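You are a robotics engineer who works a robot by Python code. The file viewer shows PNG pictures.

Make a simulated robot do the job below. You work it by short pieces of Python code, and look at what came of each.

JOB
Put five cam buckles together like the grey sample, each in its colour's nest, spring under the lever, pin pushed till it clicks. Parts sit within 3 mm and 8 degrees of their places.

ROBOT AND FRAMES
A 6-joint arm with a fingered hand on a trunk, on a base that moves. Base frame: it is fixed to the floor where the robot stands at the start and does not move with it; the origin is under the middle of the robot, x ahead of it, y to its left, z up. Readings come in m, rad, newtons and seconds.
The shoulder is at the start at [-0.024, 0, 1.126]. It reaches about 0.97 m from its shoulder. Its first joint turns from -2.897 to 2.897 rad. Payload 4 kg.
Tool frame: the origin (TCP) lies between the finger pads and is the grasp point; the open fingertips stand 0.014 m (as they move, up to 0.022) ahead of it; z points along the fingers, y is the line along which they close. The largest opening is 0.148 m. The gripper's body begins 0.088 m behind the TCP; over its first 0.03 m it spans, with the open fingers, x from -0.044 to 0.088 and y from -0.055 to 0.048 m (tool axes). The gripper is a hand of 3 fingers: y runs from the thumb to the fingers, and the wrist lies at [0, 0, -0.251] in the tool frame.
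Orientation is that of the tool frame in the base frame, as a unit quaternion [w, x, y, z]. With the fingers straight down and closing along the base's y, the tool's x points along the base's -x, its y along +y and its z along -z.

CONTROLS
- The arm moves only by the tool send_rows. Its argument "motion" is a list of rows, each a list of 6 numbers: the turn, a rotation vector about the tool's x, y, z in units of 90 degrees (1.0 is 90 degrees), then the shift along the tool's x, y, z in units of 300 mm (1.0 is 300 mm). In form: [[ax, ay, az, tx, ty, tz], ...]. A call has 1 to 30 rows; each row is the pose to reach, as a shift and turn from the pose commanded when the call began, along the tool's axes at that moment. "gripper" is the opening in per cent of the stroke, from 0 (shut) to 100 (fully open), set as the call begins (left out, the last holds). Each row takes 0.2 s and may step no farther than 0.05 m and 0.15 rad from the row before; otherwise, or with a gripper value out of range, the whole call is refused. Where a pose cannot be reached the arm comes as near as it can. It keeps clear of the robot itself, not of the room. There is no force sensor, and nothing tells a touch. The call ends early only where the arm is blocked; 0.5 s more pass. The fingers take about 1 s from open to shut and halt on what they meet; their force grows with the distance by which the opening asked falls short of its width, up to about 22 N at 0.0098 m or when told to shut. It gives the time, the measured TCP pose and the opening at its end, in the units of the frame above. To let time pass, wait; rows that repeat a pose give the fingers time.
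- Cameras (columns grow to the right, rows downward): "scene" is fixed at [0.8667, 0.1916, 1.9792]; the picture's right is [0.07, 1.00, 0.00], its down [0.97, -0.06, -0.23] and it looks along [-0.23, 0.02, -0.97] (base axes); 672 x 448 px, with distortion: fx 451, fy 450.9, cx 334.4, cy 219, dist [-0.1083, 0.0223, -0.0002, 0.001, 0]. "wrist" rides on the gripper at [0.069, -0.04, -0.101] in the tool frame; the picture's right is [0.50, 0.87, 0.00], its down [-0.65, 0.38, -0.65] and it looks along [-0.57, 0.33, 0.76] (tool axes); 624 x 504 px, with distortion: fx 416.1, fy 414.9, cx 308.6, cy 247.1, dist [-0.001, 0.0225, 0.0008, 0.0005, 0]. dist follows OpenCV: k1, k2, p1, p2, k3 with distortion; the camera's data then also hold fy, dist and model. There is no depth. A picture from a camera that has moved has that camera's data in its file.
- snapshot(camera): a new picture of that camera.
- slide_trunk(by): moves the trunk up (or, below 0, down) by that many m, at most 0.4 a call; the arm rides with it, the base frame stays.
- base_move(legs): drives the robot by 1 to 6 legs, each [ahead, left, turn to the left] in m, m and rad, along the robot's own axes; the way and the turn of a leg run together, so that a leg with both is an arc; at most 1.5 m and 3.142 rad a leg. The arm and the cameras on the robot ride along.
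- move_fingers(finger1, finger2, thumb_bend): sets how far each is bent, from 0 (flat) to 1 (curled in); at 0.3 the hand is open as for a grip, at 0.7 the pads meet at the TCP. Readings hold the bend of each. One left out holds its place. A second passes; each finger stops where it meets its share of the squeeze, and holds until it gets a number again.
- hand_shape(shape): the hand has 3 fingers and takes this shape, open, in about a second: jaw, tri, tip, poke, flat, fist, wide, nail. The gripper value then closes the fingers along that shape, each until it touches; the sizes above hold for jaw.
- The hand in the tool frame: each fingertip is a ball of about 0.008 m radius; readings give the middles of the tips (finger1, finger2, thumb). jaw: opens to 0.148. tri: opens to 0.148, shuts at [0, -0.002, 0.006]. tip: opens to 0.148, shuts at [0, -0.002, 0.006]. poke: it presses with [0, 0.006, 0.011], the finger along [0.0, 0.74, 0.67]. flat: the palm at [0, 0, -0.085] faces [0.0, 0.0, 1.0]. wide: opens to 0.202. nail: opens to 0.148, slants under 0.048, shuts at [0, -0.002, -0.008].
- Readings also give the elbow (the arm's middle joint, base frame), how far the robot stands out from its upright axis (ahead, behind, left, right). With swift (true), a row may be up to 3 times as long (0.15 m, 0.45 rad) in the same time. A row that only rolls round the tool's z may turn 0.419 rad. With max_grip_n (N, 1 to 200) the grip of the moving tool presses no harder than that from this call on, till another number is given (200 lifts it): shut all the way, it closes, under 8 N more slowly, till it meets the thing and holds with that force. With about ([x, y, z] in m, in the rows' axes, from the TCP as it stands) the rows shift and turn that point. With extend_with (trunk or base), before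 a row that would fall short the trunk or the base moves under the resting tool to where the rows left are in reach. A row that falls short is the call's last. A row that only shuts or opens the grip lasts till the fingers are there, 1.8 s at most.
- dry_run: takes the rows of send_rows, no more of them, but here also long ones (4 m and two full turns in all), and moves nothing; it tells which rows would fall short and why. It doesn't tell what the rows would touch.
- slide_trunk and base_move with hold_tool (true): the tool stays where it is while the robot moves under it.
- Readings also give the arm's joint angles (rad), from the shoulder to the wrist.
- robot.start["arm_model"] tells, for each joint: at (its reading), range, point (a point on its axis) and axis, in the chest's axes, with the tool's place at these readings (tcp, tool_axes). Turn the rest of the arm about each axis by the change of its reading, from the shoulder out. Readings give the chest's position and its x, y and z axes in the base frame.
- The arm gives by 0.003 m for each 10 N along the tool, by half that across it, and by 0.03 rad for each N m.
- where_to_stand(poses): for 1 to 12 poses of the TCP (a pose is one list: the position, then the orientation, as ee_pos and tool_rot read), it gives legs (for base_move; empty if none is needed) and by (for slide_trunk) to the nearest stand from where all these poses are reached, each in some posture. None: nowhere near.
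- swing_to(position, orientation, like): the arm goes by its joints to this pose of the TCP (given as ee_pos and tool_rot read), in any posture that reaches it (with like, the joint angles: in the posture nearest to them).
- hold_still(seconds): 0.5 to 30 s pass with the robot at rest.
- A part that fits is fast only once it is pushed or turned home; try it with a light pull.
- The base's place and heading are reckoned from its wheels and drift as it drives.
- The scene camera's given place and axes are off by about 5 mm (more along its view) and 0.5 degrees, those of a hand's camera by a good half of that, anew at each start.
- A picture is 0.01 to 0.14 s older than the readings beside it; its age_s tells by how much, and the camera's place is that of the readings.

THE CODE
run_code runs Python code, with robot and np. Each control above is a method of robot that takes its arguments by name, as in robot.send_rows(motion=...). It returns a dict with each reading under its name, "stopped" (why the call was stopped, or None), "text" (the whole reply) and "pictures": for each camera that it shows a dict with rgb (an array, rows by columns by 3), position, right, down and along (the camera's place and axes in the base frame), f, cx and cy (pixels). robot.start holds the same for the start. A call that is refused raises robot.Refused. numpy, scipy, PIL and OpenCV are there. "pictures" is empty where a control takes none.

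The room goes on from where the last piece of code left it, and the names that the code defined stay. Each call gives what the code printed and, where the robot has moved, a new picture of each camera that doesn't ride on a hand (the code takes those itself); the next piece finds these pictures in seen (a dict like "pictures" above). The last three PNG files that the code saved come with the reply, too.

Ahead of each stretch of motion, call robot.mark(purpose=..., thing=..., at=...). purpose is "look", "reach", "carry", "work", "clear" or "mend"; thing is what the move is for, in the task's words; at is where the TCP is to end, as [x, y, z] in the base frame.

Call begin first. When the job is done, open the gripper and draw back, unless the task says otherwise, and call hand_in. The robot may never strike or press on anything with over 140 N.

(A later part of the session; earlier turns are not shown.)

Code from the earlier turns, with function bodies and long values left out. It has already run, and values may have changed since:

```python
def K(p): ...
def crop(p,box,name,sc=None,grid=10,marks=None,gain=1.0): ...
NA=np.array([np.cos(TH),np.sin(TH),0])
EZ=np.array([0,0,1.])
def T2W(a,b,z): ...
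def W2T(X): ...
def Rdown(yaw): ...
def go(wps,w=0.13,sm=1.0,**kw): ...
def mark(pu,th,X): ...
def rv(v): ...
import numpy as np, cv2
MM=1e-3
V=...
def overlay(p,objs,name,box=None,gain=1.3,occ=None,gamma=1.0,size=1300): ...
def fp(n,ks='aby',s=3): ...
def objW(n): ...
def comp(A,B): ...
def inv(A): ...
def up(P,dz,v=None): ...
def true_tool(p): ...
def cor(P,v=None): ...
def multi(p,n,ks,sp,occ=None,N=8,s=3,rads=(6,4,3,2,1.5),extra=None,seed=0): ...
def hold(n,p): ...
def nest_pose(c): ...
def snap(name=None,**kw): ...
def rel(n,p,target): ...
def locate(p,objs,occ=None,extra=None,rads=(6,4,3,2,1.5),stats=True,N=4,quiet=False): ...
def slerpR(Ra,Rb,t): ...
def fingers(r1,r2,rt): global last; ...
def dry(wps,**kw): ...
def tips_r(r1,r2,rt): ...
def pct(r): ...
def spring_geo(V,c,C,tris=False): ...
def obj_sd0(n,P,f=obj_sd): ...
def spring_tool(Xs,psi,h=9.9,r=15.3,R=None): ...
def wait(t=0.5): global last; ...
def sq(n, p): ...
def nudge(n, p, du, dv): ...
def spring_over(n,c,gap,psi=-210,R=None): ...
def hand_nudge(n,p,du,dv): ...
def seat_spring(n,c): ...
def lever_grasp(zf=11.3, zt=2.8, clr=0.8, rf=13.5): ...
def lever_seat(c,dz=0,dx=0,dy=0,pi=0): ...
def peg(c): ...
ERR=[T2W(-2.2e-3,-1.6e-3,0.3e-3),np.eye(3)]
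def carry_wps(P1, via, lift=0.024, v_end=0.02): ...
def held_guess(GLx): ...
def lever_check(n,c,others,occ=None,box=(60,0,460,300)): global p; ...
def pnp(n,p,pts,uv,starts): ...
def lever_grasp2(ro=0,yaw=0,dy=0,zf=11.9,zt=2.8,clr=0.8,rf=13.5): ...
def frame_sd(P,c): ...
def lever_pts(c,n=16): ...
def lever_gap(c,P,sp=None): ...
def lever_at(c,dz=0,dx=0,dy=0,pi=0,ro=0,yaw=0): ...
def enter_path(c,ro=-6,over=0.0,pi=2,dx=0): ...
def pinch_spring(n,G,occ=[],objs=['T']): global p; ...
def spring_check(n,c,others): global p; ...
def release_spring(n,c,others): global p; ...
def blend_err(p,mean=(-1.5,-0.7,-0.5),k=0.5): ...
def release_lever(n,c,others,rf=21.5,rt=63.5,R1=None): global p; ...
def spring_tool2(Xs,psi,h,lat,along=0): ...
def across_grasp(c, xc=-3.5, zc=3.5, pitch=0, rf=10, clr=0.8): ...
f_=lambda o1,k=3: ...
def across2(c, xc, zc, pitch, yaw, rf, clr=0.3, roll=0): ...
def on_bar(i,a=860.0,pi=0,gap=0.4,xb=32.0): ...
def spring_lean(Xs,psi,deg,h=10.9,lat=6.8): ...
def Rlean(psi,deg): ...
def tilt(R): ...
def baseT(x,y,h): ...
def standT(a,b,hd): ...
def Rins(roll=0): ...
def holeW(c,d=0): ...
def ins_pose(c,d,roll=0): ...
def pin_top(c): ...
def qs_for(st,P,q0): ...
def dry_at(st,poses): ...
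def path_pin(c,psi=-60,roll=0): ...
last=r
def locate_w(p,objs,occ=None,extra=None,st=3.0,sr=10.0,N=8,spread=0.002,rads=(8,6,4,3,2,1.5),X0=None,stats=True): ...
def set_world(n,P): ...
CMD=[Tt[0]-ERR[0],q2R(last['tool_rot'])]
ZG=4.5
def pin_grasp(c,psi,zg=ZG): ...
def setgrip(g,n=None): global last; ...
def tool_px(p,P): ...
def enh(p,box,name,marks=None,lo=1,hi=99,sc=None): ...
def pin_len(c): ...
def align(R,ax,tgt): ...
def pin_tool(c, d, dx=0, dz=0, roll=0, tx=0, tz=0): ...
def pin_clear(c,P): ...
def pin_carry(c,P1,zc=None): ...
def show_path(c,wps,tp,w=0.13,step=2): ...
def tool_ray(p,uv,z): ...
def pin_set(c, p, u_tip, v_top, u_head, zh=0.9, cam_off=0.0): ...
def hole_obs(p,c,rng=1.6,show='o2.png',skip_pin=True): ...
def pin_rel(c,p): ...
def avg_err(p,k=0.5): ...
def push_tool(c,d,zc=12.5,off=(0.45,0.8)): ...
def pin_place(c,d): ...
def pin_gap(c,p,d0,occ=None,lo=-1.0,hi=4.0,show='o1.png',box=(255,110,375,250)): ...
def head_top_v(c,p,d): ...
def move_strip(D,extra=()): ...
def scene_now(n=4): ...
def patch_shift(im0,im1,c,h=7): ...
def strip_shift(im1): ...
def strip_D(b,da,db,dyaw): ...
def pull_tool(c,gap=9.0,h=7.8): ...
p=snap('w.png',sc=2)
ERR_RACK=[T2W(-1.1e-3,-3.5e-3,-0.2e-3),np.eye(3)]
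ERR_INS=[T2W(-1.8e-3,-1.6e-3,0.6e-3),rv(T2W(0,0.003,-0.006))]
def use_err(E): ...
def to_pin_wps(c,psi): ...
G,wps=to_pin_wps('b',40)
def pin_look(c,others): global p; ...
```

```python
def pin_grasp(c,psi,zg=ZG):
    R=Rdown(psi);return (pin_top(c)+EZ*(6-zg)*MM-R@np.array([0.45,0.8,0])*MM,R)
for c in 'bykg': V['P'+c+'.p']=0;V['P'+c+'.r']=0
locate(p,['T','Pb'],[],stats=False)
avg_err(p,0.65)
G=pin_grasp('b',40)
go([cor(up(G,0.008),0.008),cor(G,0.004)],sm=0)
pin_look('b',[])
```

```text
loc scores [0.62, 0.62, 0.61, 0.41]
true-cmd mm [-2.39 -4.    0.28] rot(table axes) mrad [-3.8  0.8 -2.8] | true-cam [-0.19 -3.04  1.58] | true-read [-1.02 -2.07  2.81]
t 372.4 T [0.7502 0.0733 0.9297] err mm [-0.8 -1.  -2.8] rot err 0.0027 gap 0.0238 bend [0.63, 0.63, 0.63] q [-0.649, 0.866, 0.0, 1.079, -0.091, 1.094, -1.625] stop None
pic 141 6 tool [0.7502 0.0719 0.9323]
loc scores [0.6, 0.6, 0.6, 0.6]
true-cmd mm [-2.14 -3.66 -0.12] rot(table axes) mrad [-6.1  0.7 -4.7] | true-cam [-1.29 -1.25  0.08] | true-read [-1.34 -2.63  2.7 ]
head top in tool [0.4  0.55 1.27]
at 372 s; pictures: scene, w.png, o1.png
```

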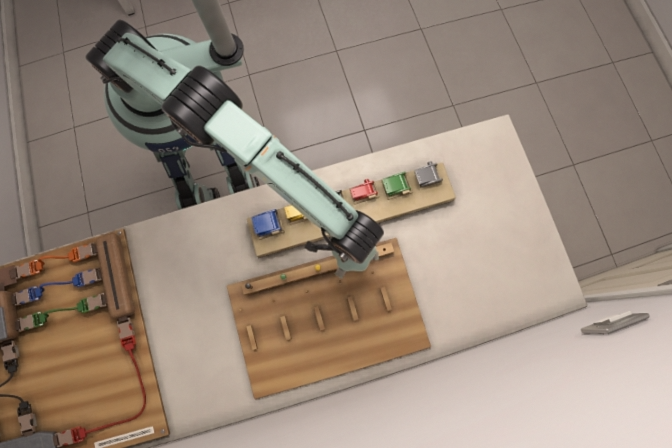

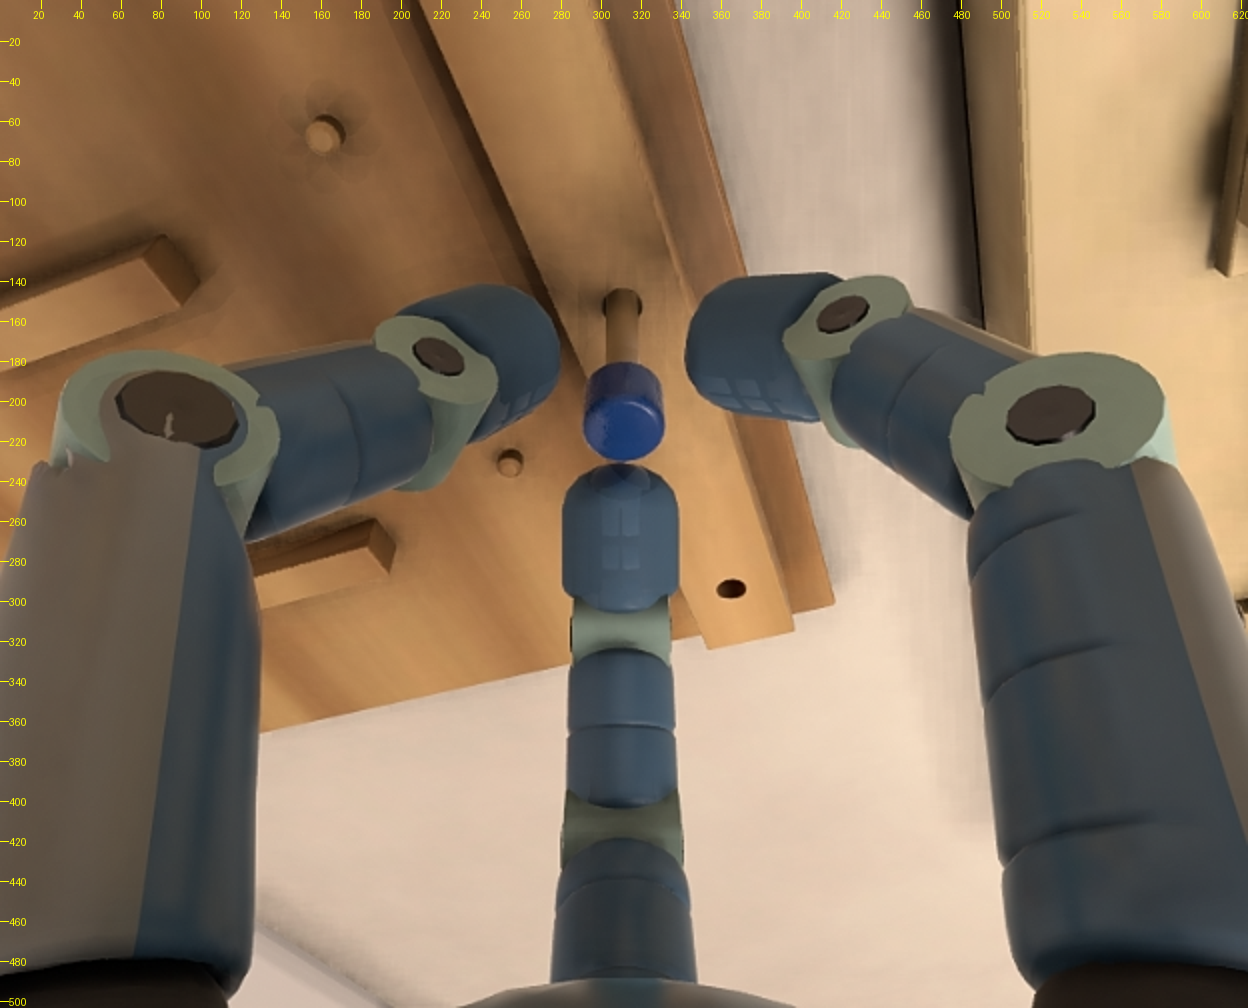

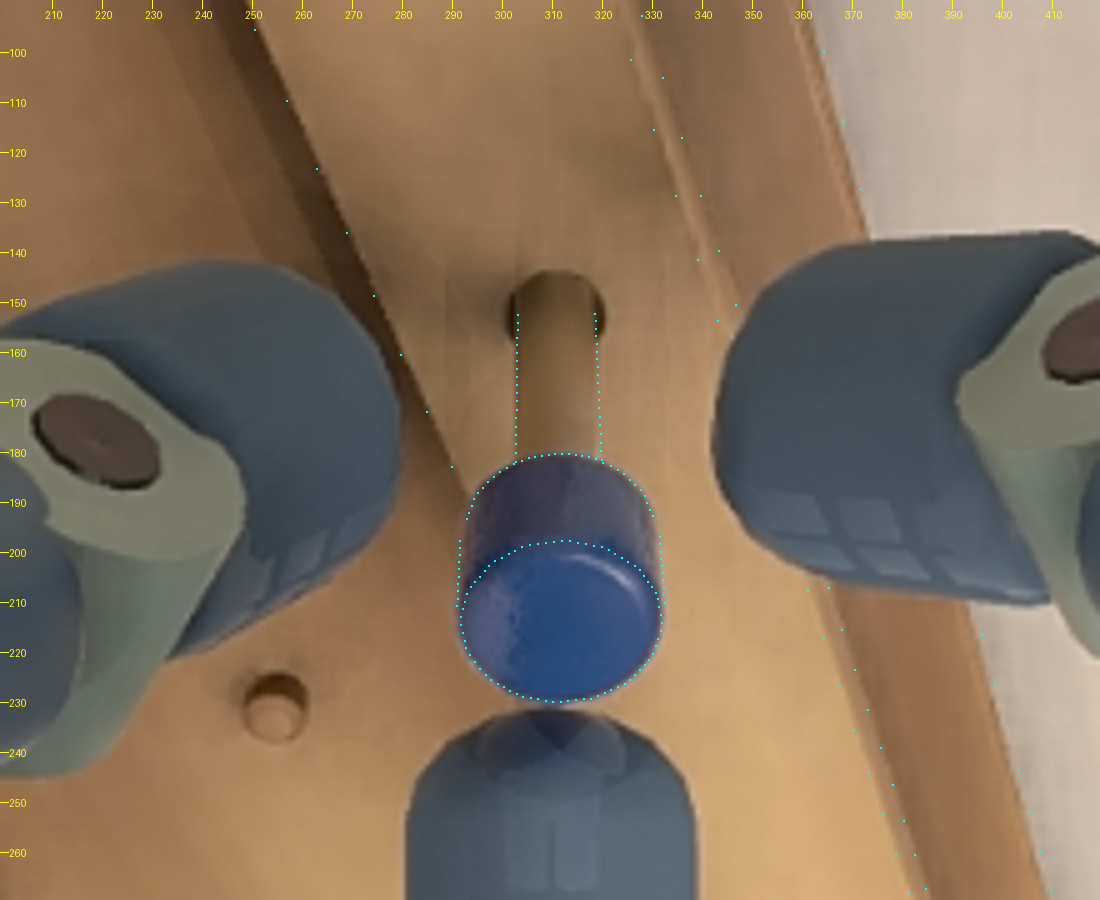

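```python
setgrip(0,12)
pc=snap('w0.png',sc=2)
hold('Pb',p);V['Pb.z']=0.9;V['Pb.a']=0.45;V['Pb.b']=0.8
def pin_carry(c,P1):
    X0,R0=CMD;a0,b0,z0=W2T(X0);a1,b1,z1=W2T(P1[0]);L=pin_len(c)*MM
    zc=max(0.935+L*0.72,z0+0.034)
    f=lambda k:b0+(b1-b0)*k
    return [(X0+EZ*0.024,R0,0.007),(X0+EZ*0.034,R0,0.01),(T2W(a0-0.035,f(0.06),zc+0.004),slerpR(R0,P1[1],0.12),0.03),(T2W(0.62,f(0.55),zc+0.004),slerpR(R0,P1[1],0.55)),(T2W(a1+0.008,f(0.92),z1+0.045),slerpR(R0,P1[1],0.88)),(P1[0]-NA*0.007+EZ*0.007,P1[1],0.025),(P1[0],P1[1],0.008)]
use_err(ERR_INS);HO=np.array([0.1,0.3])
P1=cor(pin_tool('b',V['wb']+12))
wps=pin_carry('b',P1);tp=np.array(last['fingertips'])
show_path('b',wps,tp);dry(wps)
crop(pc,(250,110,370,250),'o2.png',gain=1.3)
```

```text
t 373.6 T [0.7501 0.0732 0.9298] err mm [-0.9 -1.1 -2.7] rot err 0.0027 gap 0.0101 bend [0.68, 0.68, 0.67] q [-0.649, 0.864, 0.0, 1.08, -0.091, 1.094, -1.625] stop None
[[10.2, 6.1, 4.9], [-10.1, 5.7, 4.6], [0.2, -12.1, 5.2]]
pic 142 6 tool [0.7501 0.0719 0.9324]
[0.751 0.074 0.934] [-0.65  0.86  0.    1.07 -0.09  1.1  -1.63] 0.0 (28.6, 'T', 'f1') (-13.2, 'T')
[0.751 0.074 0.946] [-0.65  0.85  0.    1.07 -0.09  1.12 -1.63] 0.0 (40.1, 'T', 'f1') (-11.6, 'T')
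[0.75  0.074 0.961] [-0.66  0.82  0.    1.07 -0.09  1.14 -1.63] 0.0 (55.1, 'T', 'f1') (3.5, 'T')
[0.723 0.065 0.979] [-0.73  0.67  0.    1.32 -0.27  0.98 -1.52] 0.0 (74.1, 'T', 'f2') (23.0, 'T')
[0.689 0.043 0.984] [-0.82  0.53  0.    1.65 -0.64  0.8  -1.23] 0.0 (57.9, 'Lk', 'f1') (39.6, 'T')
[0.657 0.017 0.984] [-0.91  0.44  0.    1.93 -1.12  0.75 -0.81] 0.0 (43.8, 'Lk', 'f1') (40.3, 'N')
[ 0.624 -0.009  0.983] [-1.01  0.42  0.    2.17 -1.54  0.88 -0.4 ] 0.0 (44.1, 'Lk', 'f1') (43.4, 'Lk')
[ 0.581 -0.035  0.971] [-1.12  0.51  0.    2.38 -1.79  1.14 -0.06] 0.0 (32.5, 'Ly', 'f1') (27.9, 'Ly')
[ 0.536 -0.06   0.956] [-1.25  0.72  0.    2.52 -1.85  1.46  0.22] 0.0 (43.7, 'Ly', 'f2') (14.8, 'Ly')
[ 0.506 -0.079  0.927] [-1.3   1.05  0.    2.53 -1.8   1.75  0.45] 0.0 (37.2, 'table', 'f1k') (10.2, 'Fb')
[ 0.505 -0.084  0.906] [-1.27  1.19  0.    2.48 -1.81  1.86  0.51] 0.0 (16.0, 'table', 'f1k') (8.7, 'Fb')
[ 0.507 -0.084  0.905] [-1.26  1.19  0.    2.47 -1.82  1.87  0.51] 0.0 (14.2, 'table', 'f1k') (7.2, 'Fb')
22 every row is in reach
at 374 s; pictures: scene, w0.png, o2.png
```

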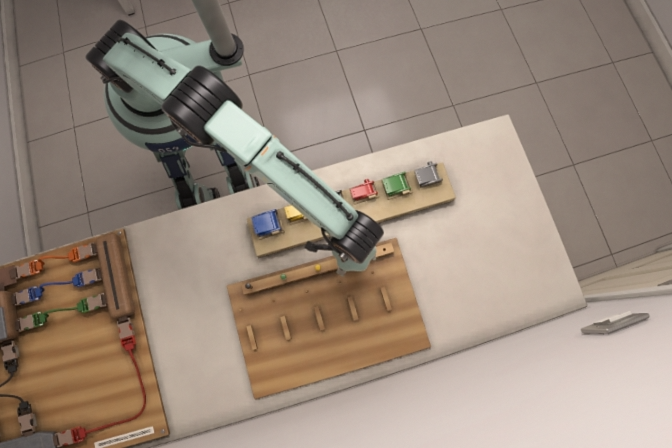

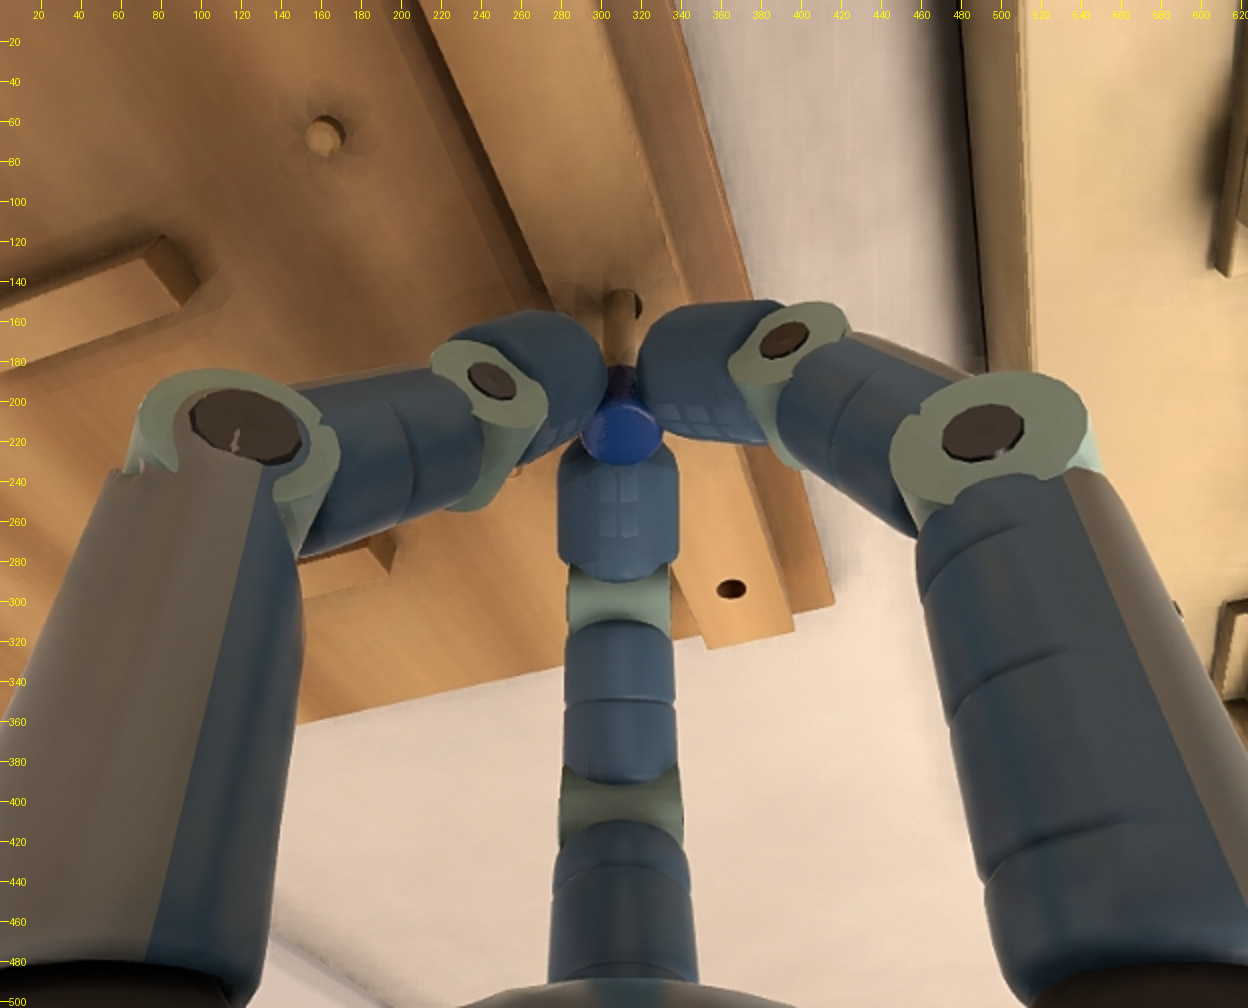

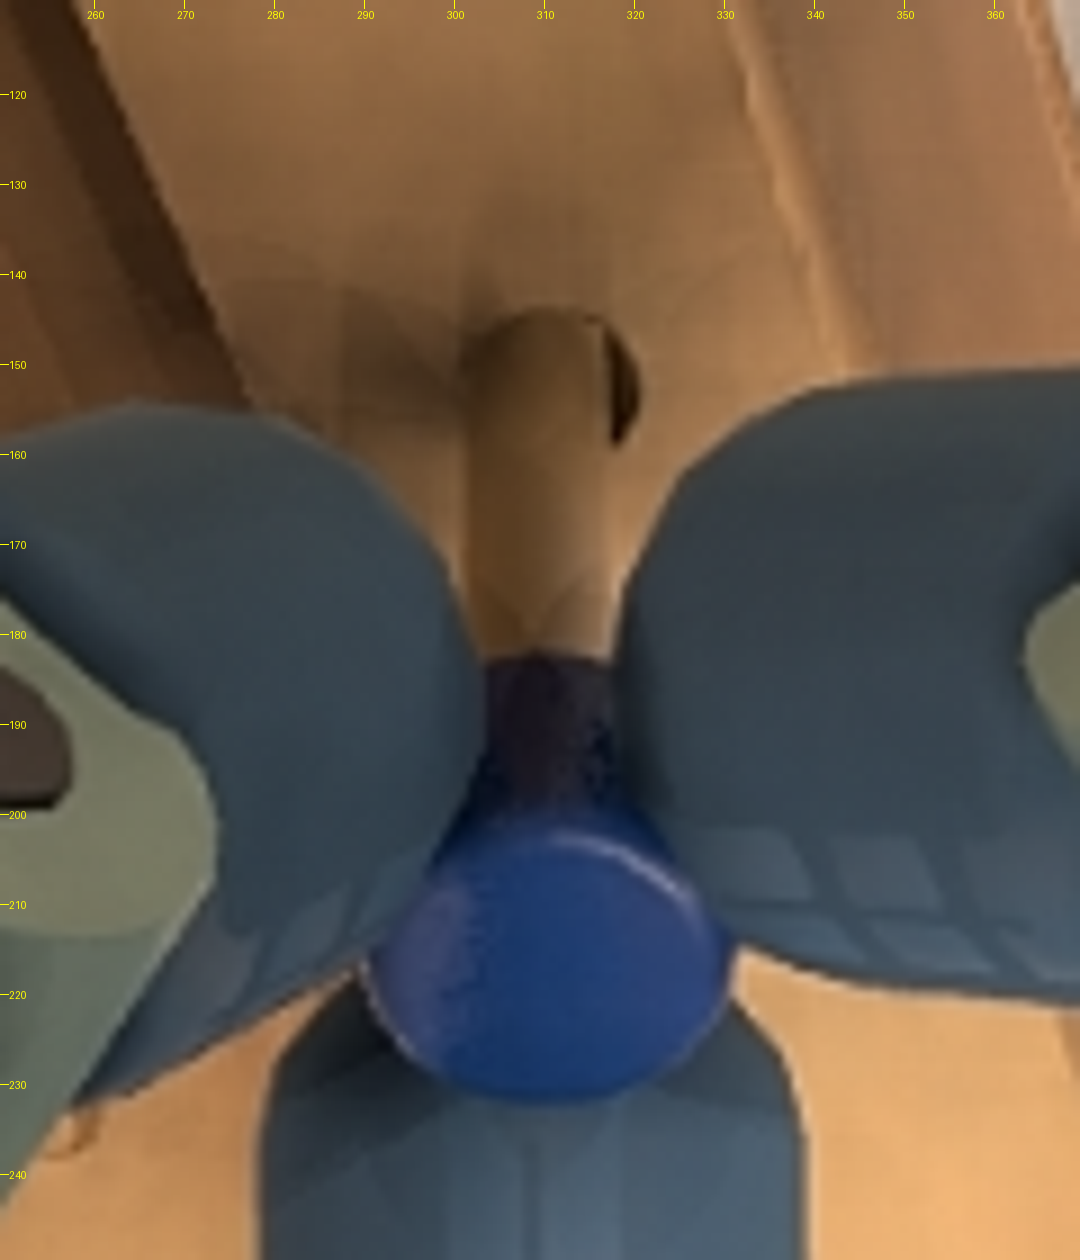

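```python
mark('carry','blue pin',pin_tool('b',12)[0])
go(wps)
print((np.array(last['fingertips'])/MM).round(1).tolist())
p=snap('w.png',sc=2)
OB=['N','Fb','Lb','Fy','Ly','Fk','Fr']
locate_w(p,OB,['Pb'],st=2,sr=5,N=6)
overlay(p,OB+['Pb'],'o1.png',box=(200,0,440,240),gamma=0.7,gain=1.1)
enh(p,(290,100,335,160),'o2.png',lo=0.5,hi=99.5)
```

```text
t 378.3 T [ 0.5056 -0.086   0.9046] err mm [-1.4 -1.6 -0.1] rot err 0.0027 gap 0.0111 bend [0.68, 0.69, 0.67] q [-1.264, 1.197, 0.0, 2.477, -1.812, 1.864, 0.517] stop None
[[10.2, 6.1, 4.9], [-9.3, 5.4, 4.3], [0.3, -10.4, 5.0]]
pic 143 6 tool [ 0.505  -0.086   0.9042]
143:N n732 in0.77 r0.42; 143:Fb n178 in0.81 r0.31; 143:Lb n84 in0.44 r0.69; 143:Fy n14 in1.00 r0.24; 143:Ly n31 in0.58 r0.51; 143:Fk n130 in0.66 r0.44; 143:Fr n83 in0.61 r0.40;
d143 0=-0.82(0.20) 1=-1.26(0.07) 2=1.65(0.14) 3=-2.87(1.41) 4=2.04(0.91) 5=-0.85(0.34)
loc scores [0.64, 0.64, 0.59, 0.56, 0.47, 0.44]
true-cmd mm [-3.06 -2.7   1.14] rot(table axes) mrad [ 1.6  5.7 -4.6] | true-cam [-1.09 -1.03  1.65] | true-read [-1.65 -1.08  1.21]
at 378 s; pictures: scene, w.png, o1.png, o2.png
```

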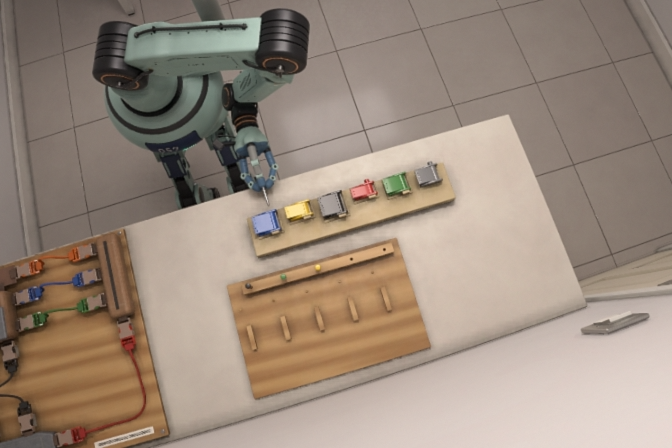

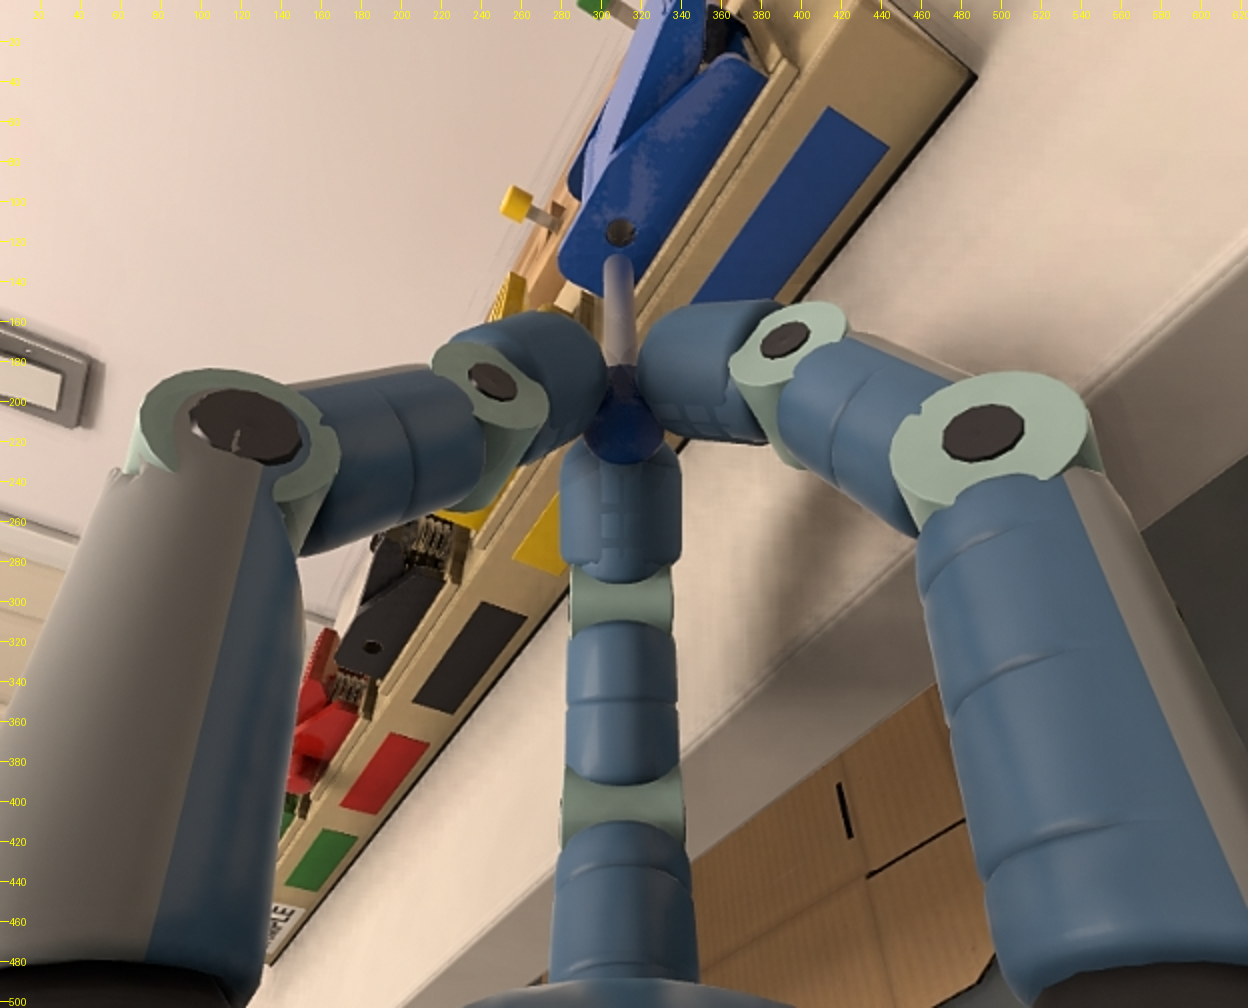

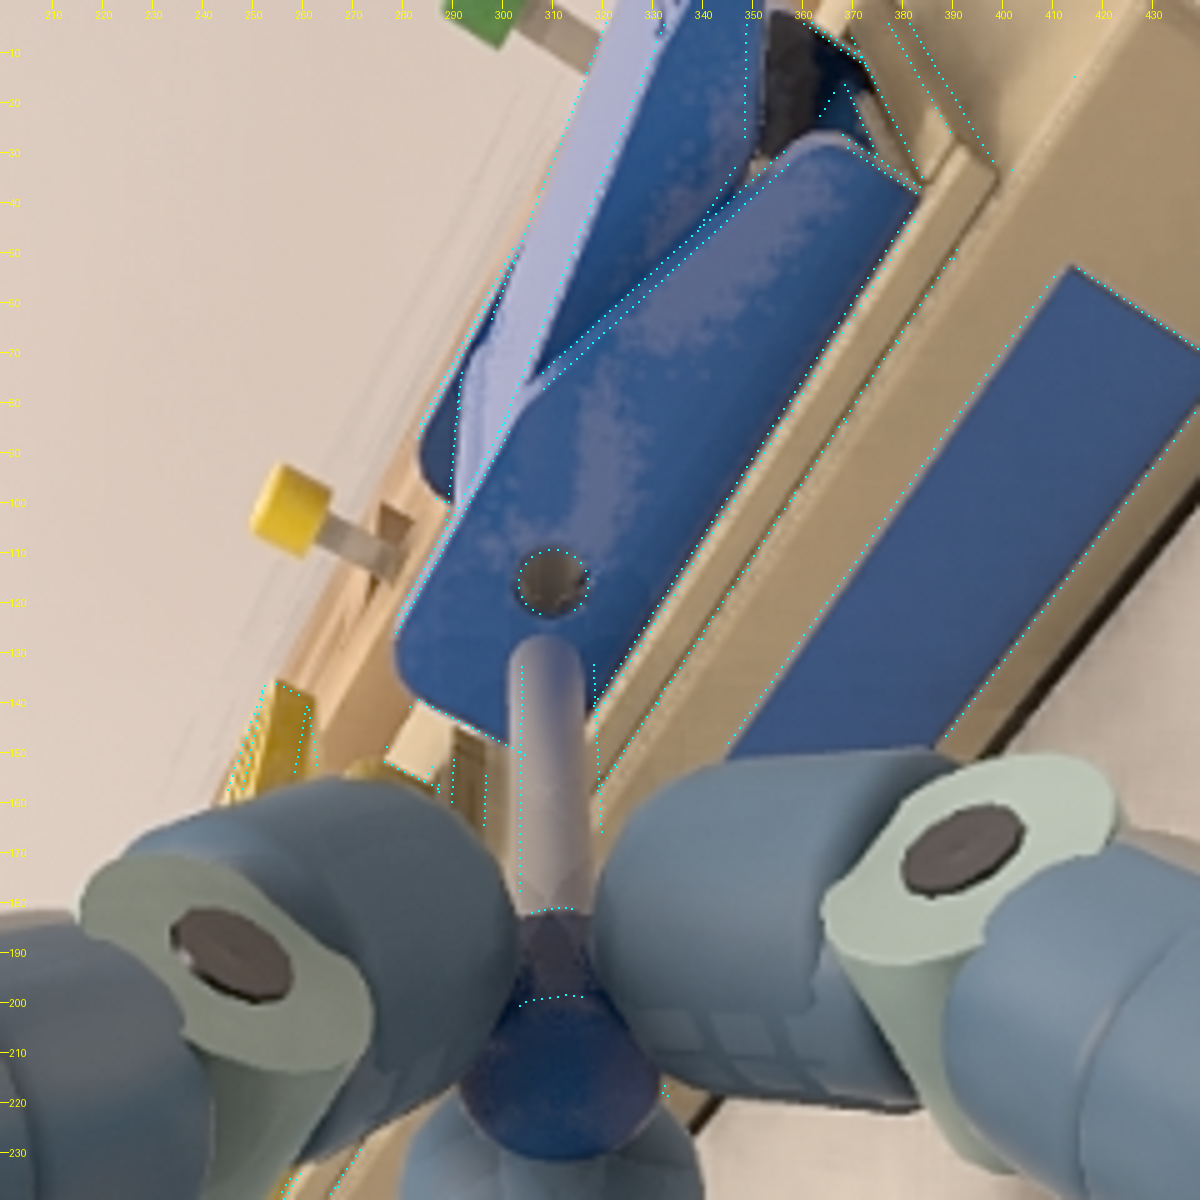

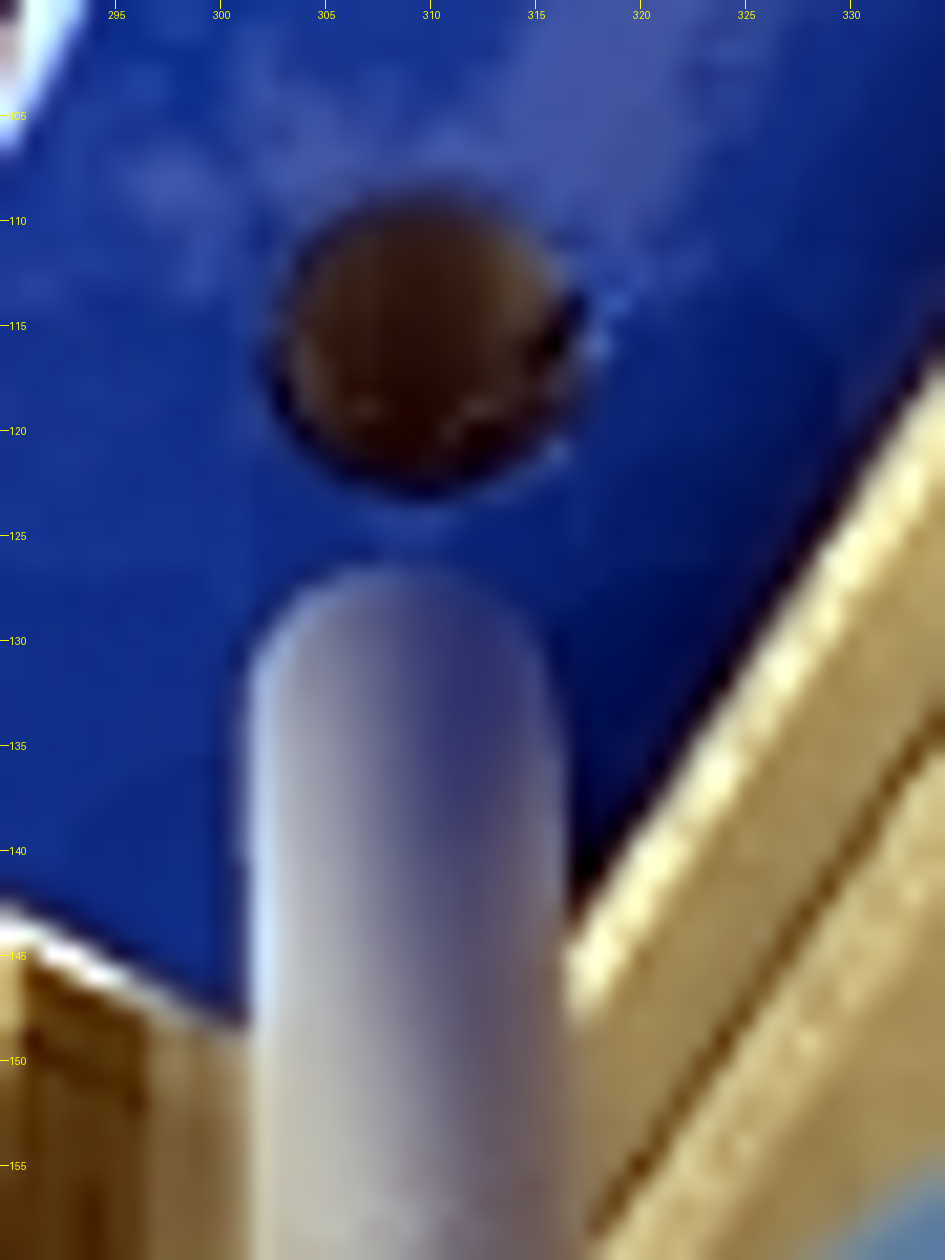

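```python
pin_set('b',p,308.7,126.3,311.3,zh=0.7)
locate_w(p,['N','Fb','Fy','Fk','Fr'],['Pb','Lb'],st=1.5,sr=4,N=3,spread=0.0005,X0=true_tool(p)[0],extra=fp('Fb','aby',0.3))
set_world('Lb',lever_at('b',0,0.2,0,0,0))
multi(p,'Lb','abzp',[.2,.5,.4,.5],occ=['Fb','Pb'],N=6,s=[.3,1,1,1],rads=(3,2,1.5))
rel('Lb',p,lever_seat('b',0));rel('Fb',p,nest_pose('b'))
ho=hole_obs(p,'b');pin_rel('b',p)
overlay(p,['Fb','Lb','Pb'],'o1.png',box=(260,0,400,160),gamma=0.7,gain=1.1)
```

```text
head [0.24 0.42 0.7 ] rim [-0.96  0.52 59.65] tilt deg [-1.17  0.1 ]
143:N n740 in0.73 r0.42; 143:Fb n177 in0.84 r0.31; 143:Fy n14 in1.00 r0.24; 143:Fk n130 in0.63 r0.43; 143:Fr n84 in0.63 r0.41;
Fb a=606.67(0.21) b=-99.31(0.11) y=90.14(0.17)
d143 0=-0.66(0.22) 1=-1.33(0.09) 2=1.49(0.14) 3=-1.13(1.51) 4=0.99(0.94) 5=-0.48(0.36)
loc scores [0.66, 0.66, 0.55]
true-cmd mm [-2.92 -2.81  0.97] rot(table axes) mrad [ 1.9  4.  -3.5] | true-cam [-0.95 -1.14  1.49] | true-read [-1.51 -1.19  1.04]
Lb scores [np.float64(0.73), np.float64(0.73), np.float64(0.72), np.float64(0.7), np.float64(0.68), np.float64(0.68)] -> [606.61 -85.89 904.78  90.14  -0.7    0.  ]
Lb vs place: xyz mm [0.42 0.02 0.26] yaw,pitch,roll [-0.  -0.7  0. ]
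Fb vs place: xyz mm [ 0.32 -0.7   0.  ] yaw,pitch,roll [0.21 0.   0.  ]
hole: score,dx,dz,r [6.37 0.2  0.4  3.4 ] seen 48
tip dx,gap,dz [ 0.38 13.69  0.75] head underside [-0.62 65.45  0.75] slopes deg [1.11 0.  ]
at 378 s; pictures: o2.png, o1.png
```

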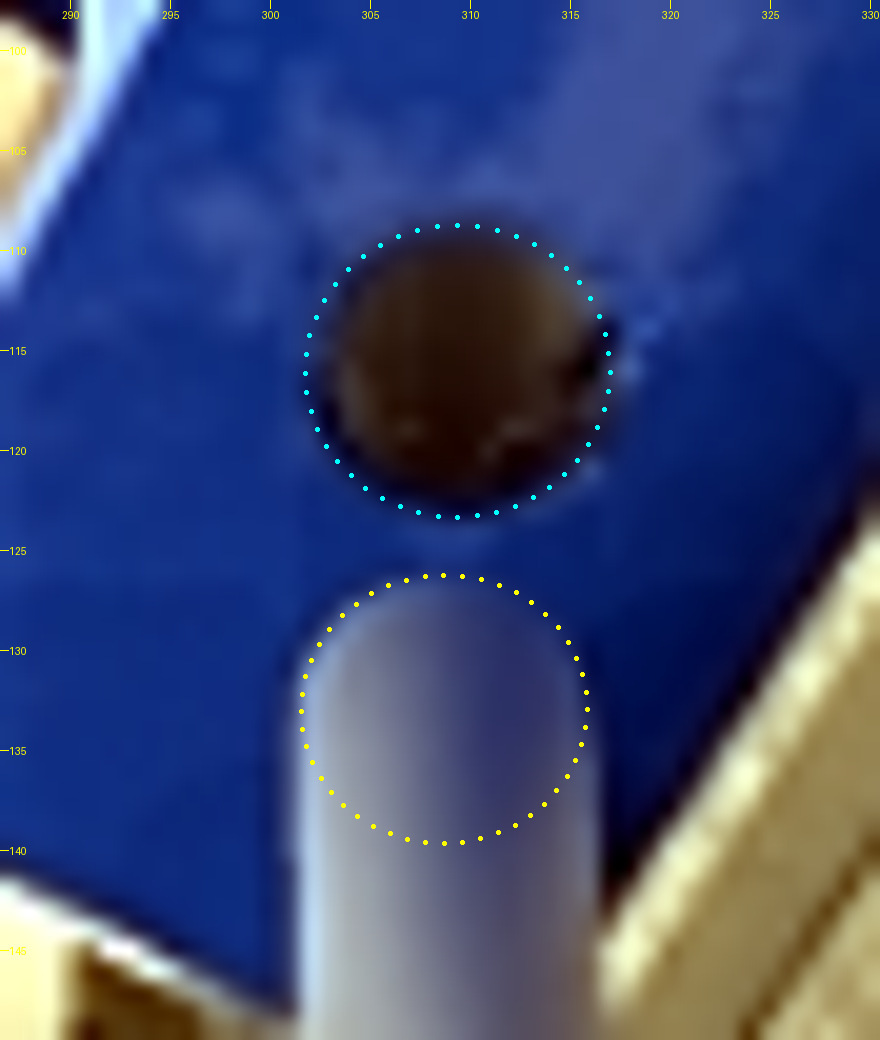

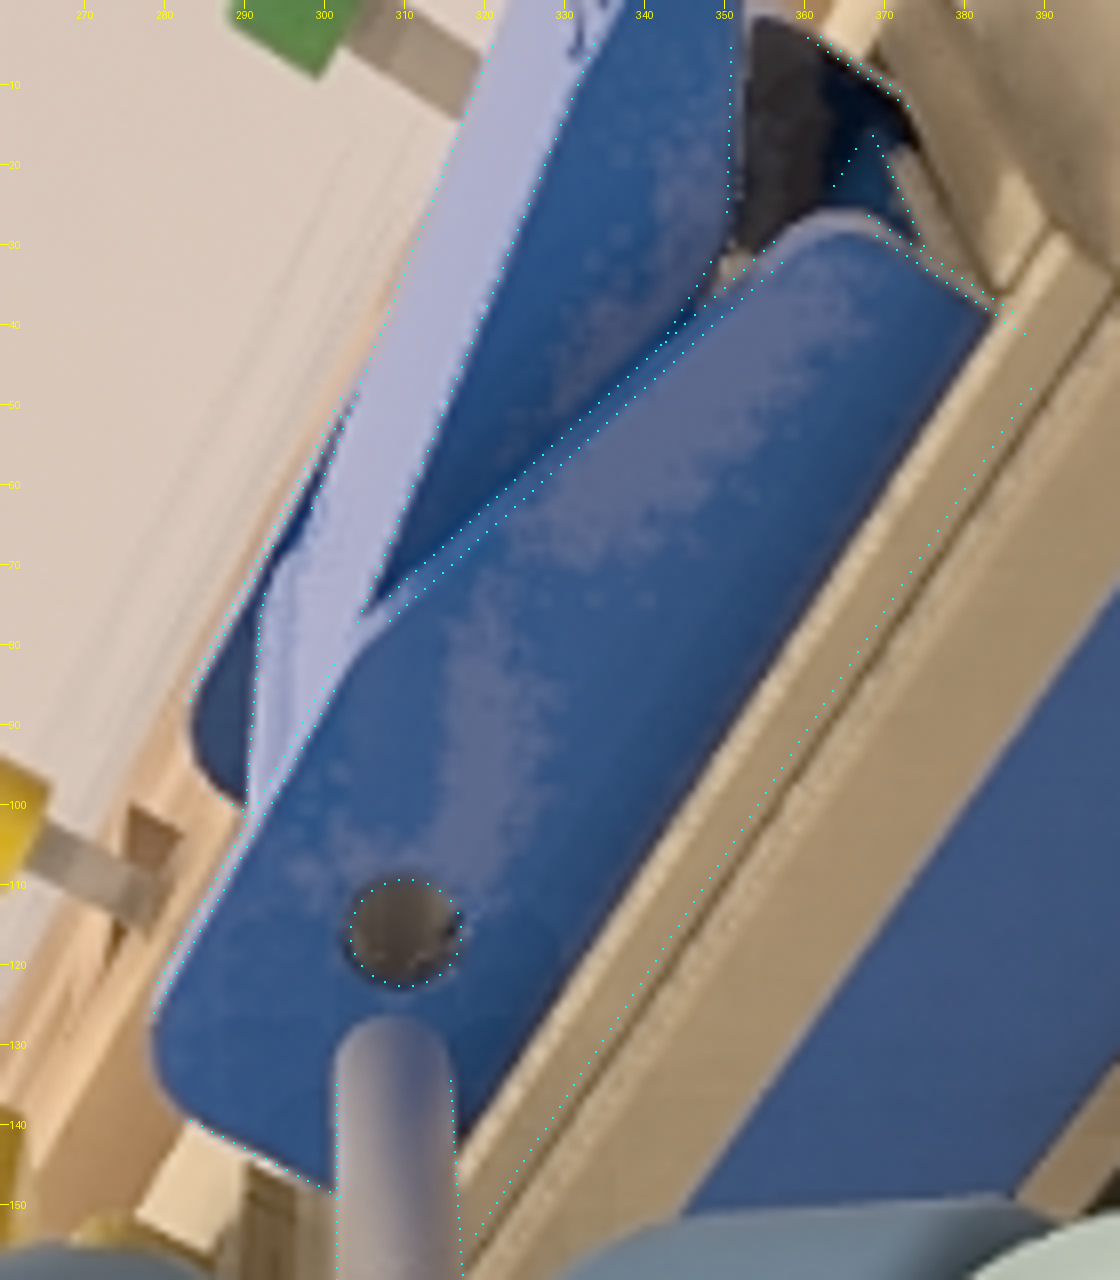

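```python
avg_err(p,0.75)
HO=np.array([0.2,0.35])
def pin_near(c,OB):
    global p
    go([cor(pin_tool(c,V['w'+c]+6,*HO),0.005),cor(pin_tool(c,V['w'+c]+1.8,*HO),0.003)],sm=0)
    p=snap('w.png',sc=2)
    locate_w(p,OB,['P'+c],st=1.5,sr=4,N=4,spread=0.0005,X0=CMD[0]+ERR[0],stats=False)
    hole_obs(p,c,rng=0.8);pin_rel(c,p)
OB=['N','Fb','Lb','Fy','Fk','Fr']
pin_near('b',OB)
```

```text
t 379.2 T [ 0.5167 -0.0852  0.9033] err mm [-1.6 -1.6 -1.1] rot err 0.0089 gap 0.011 bend [0.68, 0.69, 0.67] q [-1.222, 1.183, 0.0, 2.457, -1.845, 1.868, 0.483] stop None
pic 144 6 tool [ 0.5159 -0.0857  0.9034]
loc scores [0.67, 0.67, 0.65, 0.5]
true-cmd mm [-2.34 -2.63  0.42] rot(table axes) mrad [ 4.   5.4 -0.6] | true-cam [ 0.05 -0.54  1.42] | true-read [-0.7  -0.99  1.48]
hole: score,dx,dz,r [5.79 0.2  0.2  3.4 ] seen 24
tip dx,gap,dz [ 0.3   1.8  -0.22] head underside [ 0.12 53.57 -0.13] slopes deg [ 0.2 -0.1]
at 379 s; pictures: scene, w.png, o2.png
```

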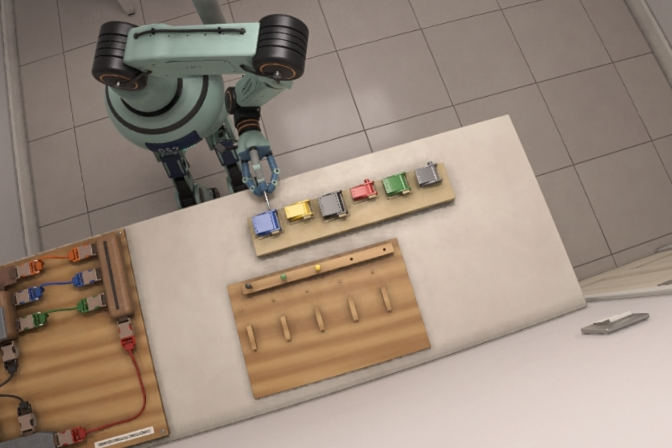

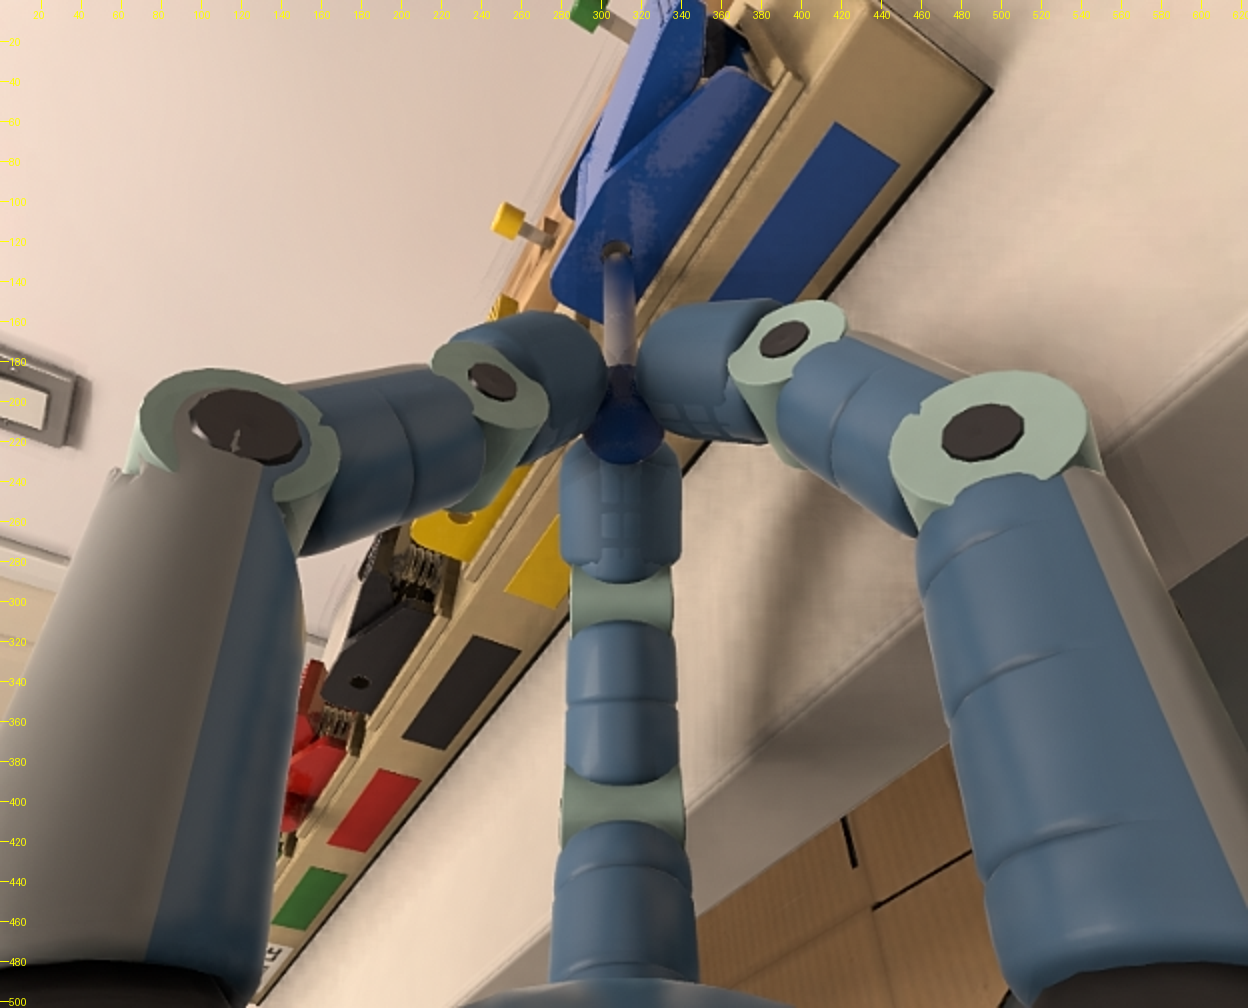

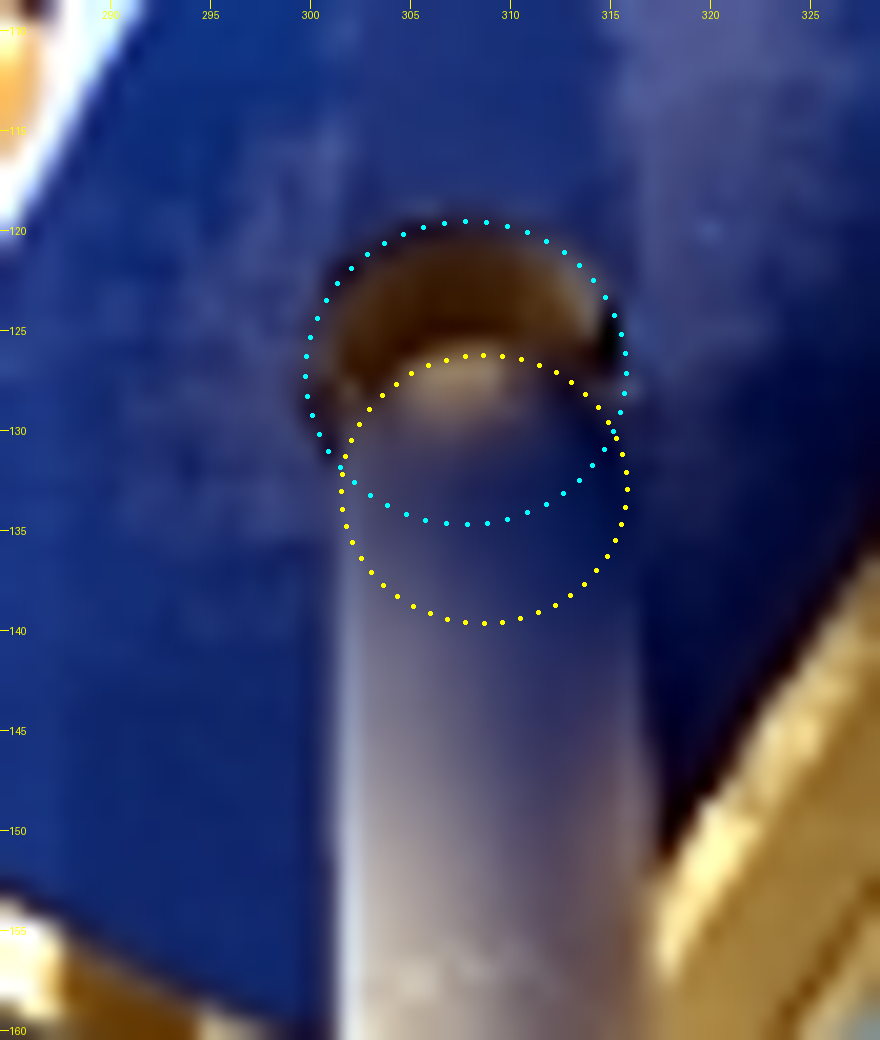

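```python
NAME={'b':'blue','y':'yellow','k':'black','r':'red','g':'green'}
def pin_in(c,d,OBN,v=0.002,k=0.55):
    global p
    avg_err(p,k)
    go([cor(pin_tool(c,d,*HO),v)],sm=0)
    print((np.array(last['fingertips'])/MM).round(1).tolist())
    p=snap('w.png',sc=2)
    locate_w(p,OBN,['P'+c,'F'+c,'L'+c],st=1.5,sr=4,N=4,spread=0.0005,X0=CMD[0]+ERR[0],stats=False)
    f0=objW('F'+c);multi(p,'F'+c,'aby',[.4,.3,.3],occ=['P'+c,'L'+c,'N'],N=4,s=0.7,rads=(3,2,1.5))
    set_world('L'+c,comp(comp(objW('F'+c),inv(f0)),objW('L'+c)))
    pin_rel(c,p)
    overlay(p,['F'+c,'L'+c,'N','P'+c],'o1.png',box=(250,70,400,240),gamma=0.7,gain=1.1)
mark('work','blue pin',pin_tool('b',11)[0])
OBN=['N','Fy','Fk','Fr']
pin_in('b',V['wb']-11,OBN)
```

```text
t 380.8 T [ 0.5293 -0.0851  0.9028] err mm [-1.6 -1.6 -1.8] rot err 0.011 gap 0.011 bend [0.68, 0.69, 0.67] q [-1.176, 1.173, 0.0, 2.449, -1.894, 1.881, 0.457] stop None
[[9.9, 5.3, 4.6], [-9.3, 5.4, 4.3], [0.3, -10.4, 5.0]]
pic 145 6 tool [ 0.5276 -0.0867  0.9025]
loc scores [0.63, 0.63, 0.58, 0.47]
true-cmd mm [-3.06 -2.16 -0.14] rot(table axes) mrad [4.5 6.1 2.4] | true-cam [0.26 1.11 2.02] | true-read [-1.48 -0.58  1.68]
Fb scores [np.float64(0.73), np.float64(0.73), np.float64(0.73), np.float64(0.73)] -> [607.06 -99.31 891.52  90.13   0.     0.  ]
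tip dx,gap,dz [ 0.9  -9.72 -0.5 ] head underside [ 0.65 42.05 -0.43] slopes deg [ 0.27 -0.08]
at 381 s; pictures: scene, w.png, o1.png
```

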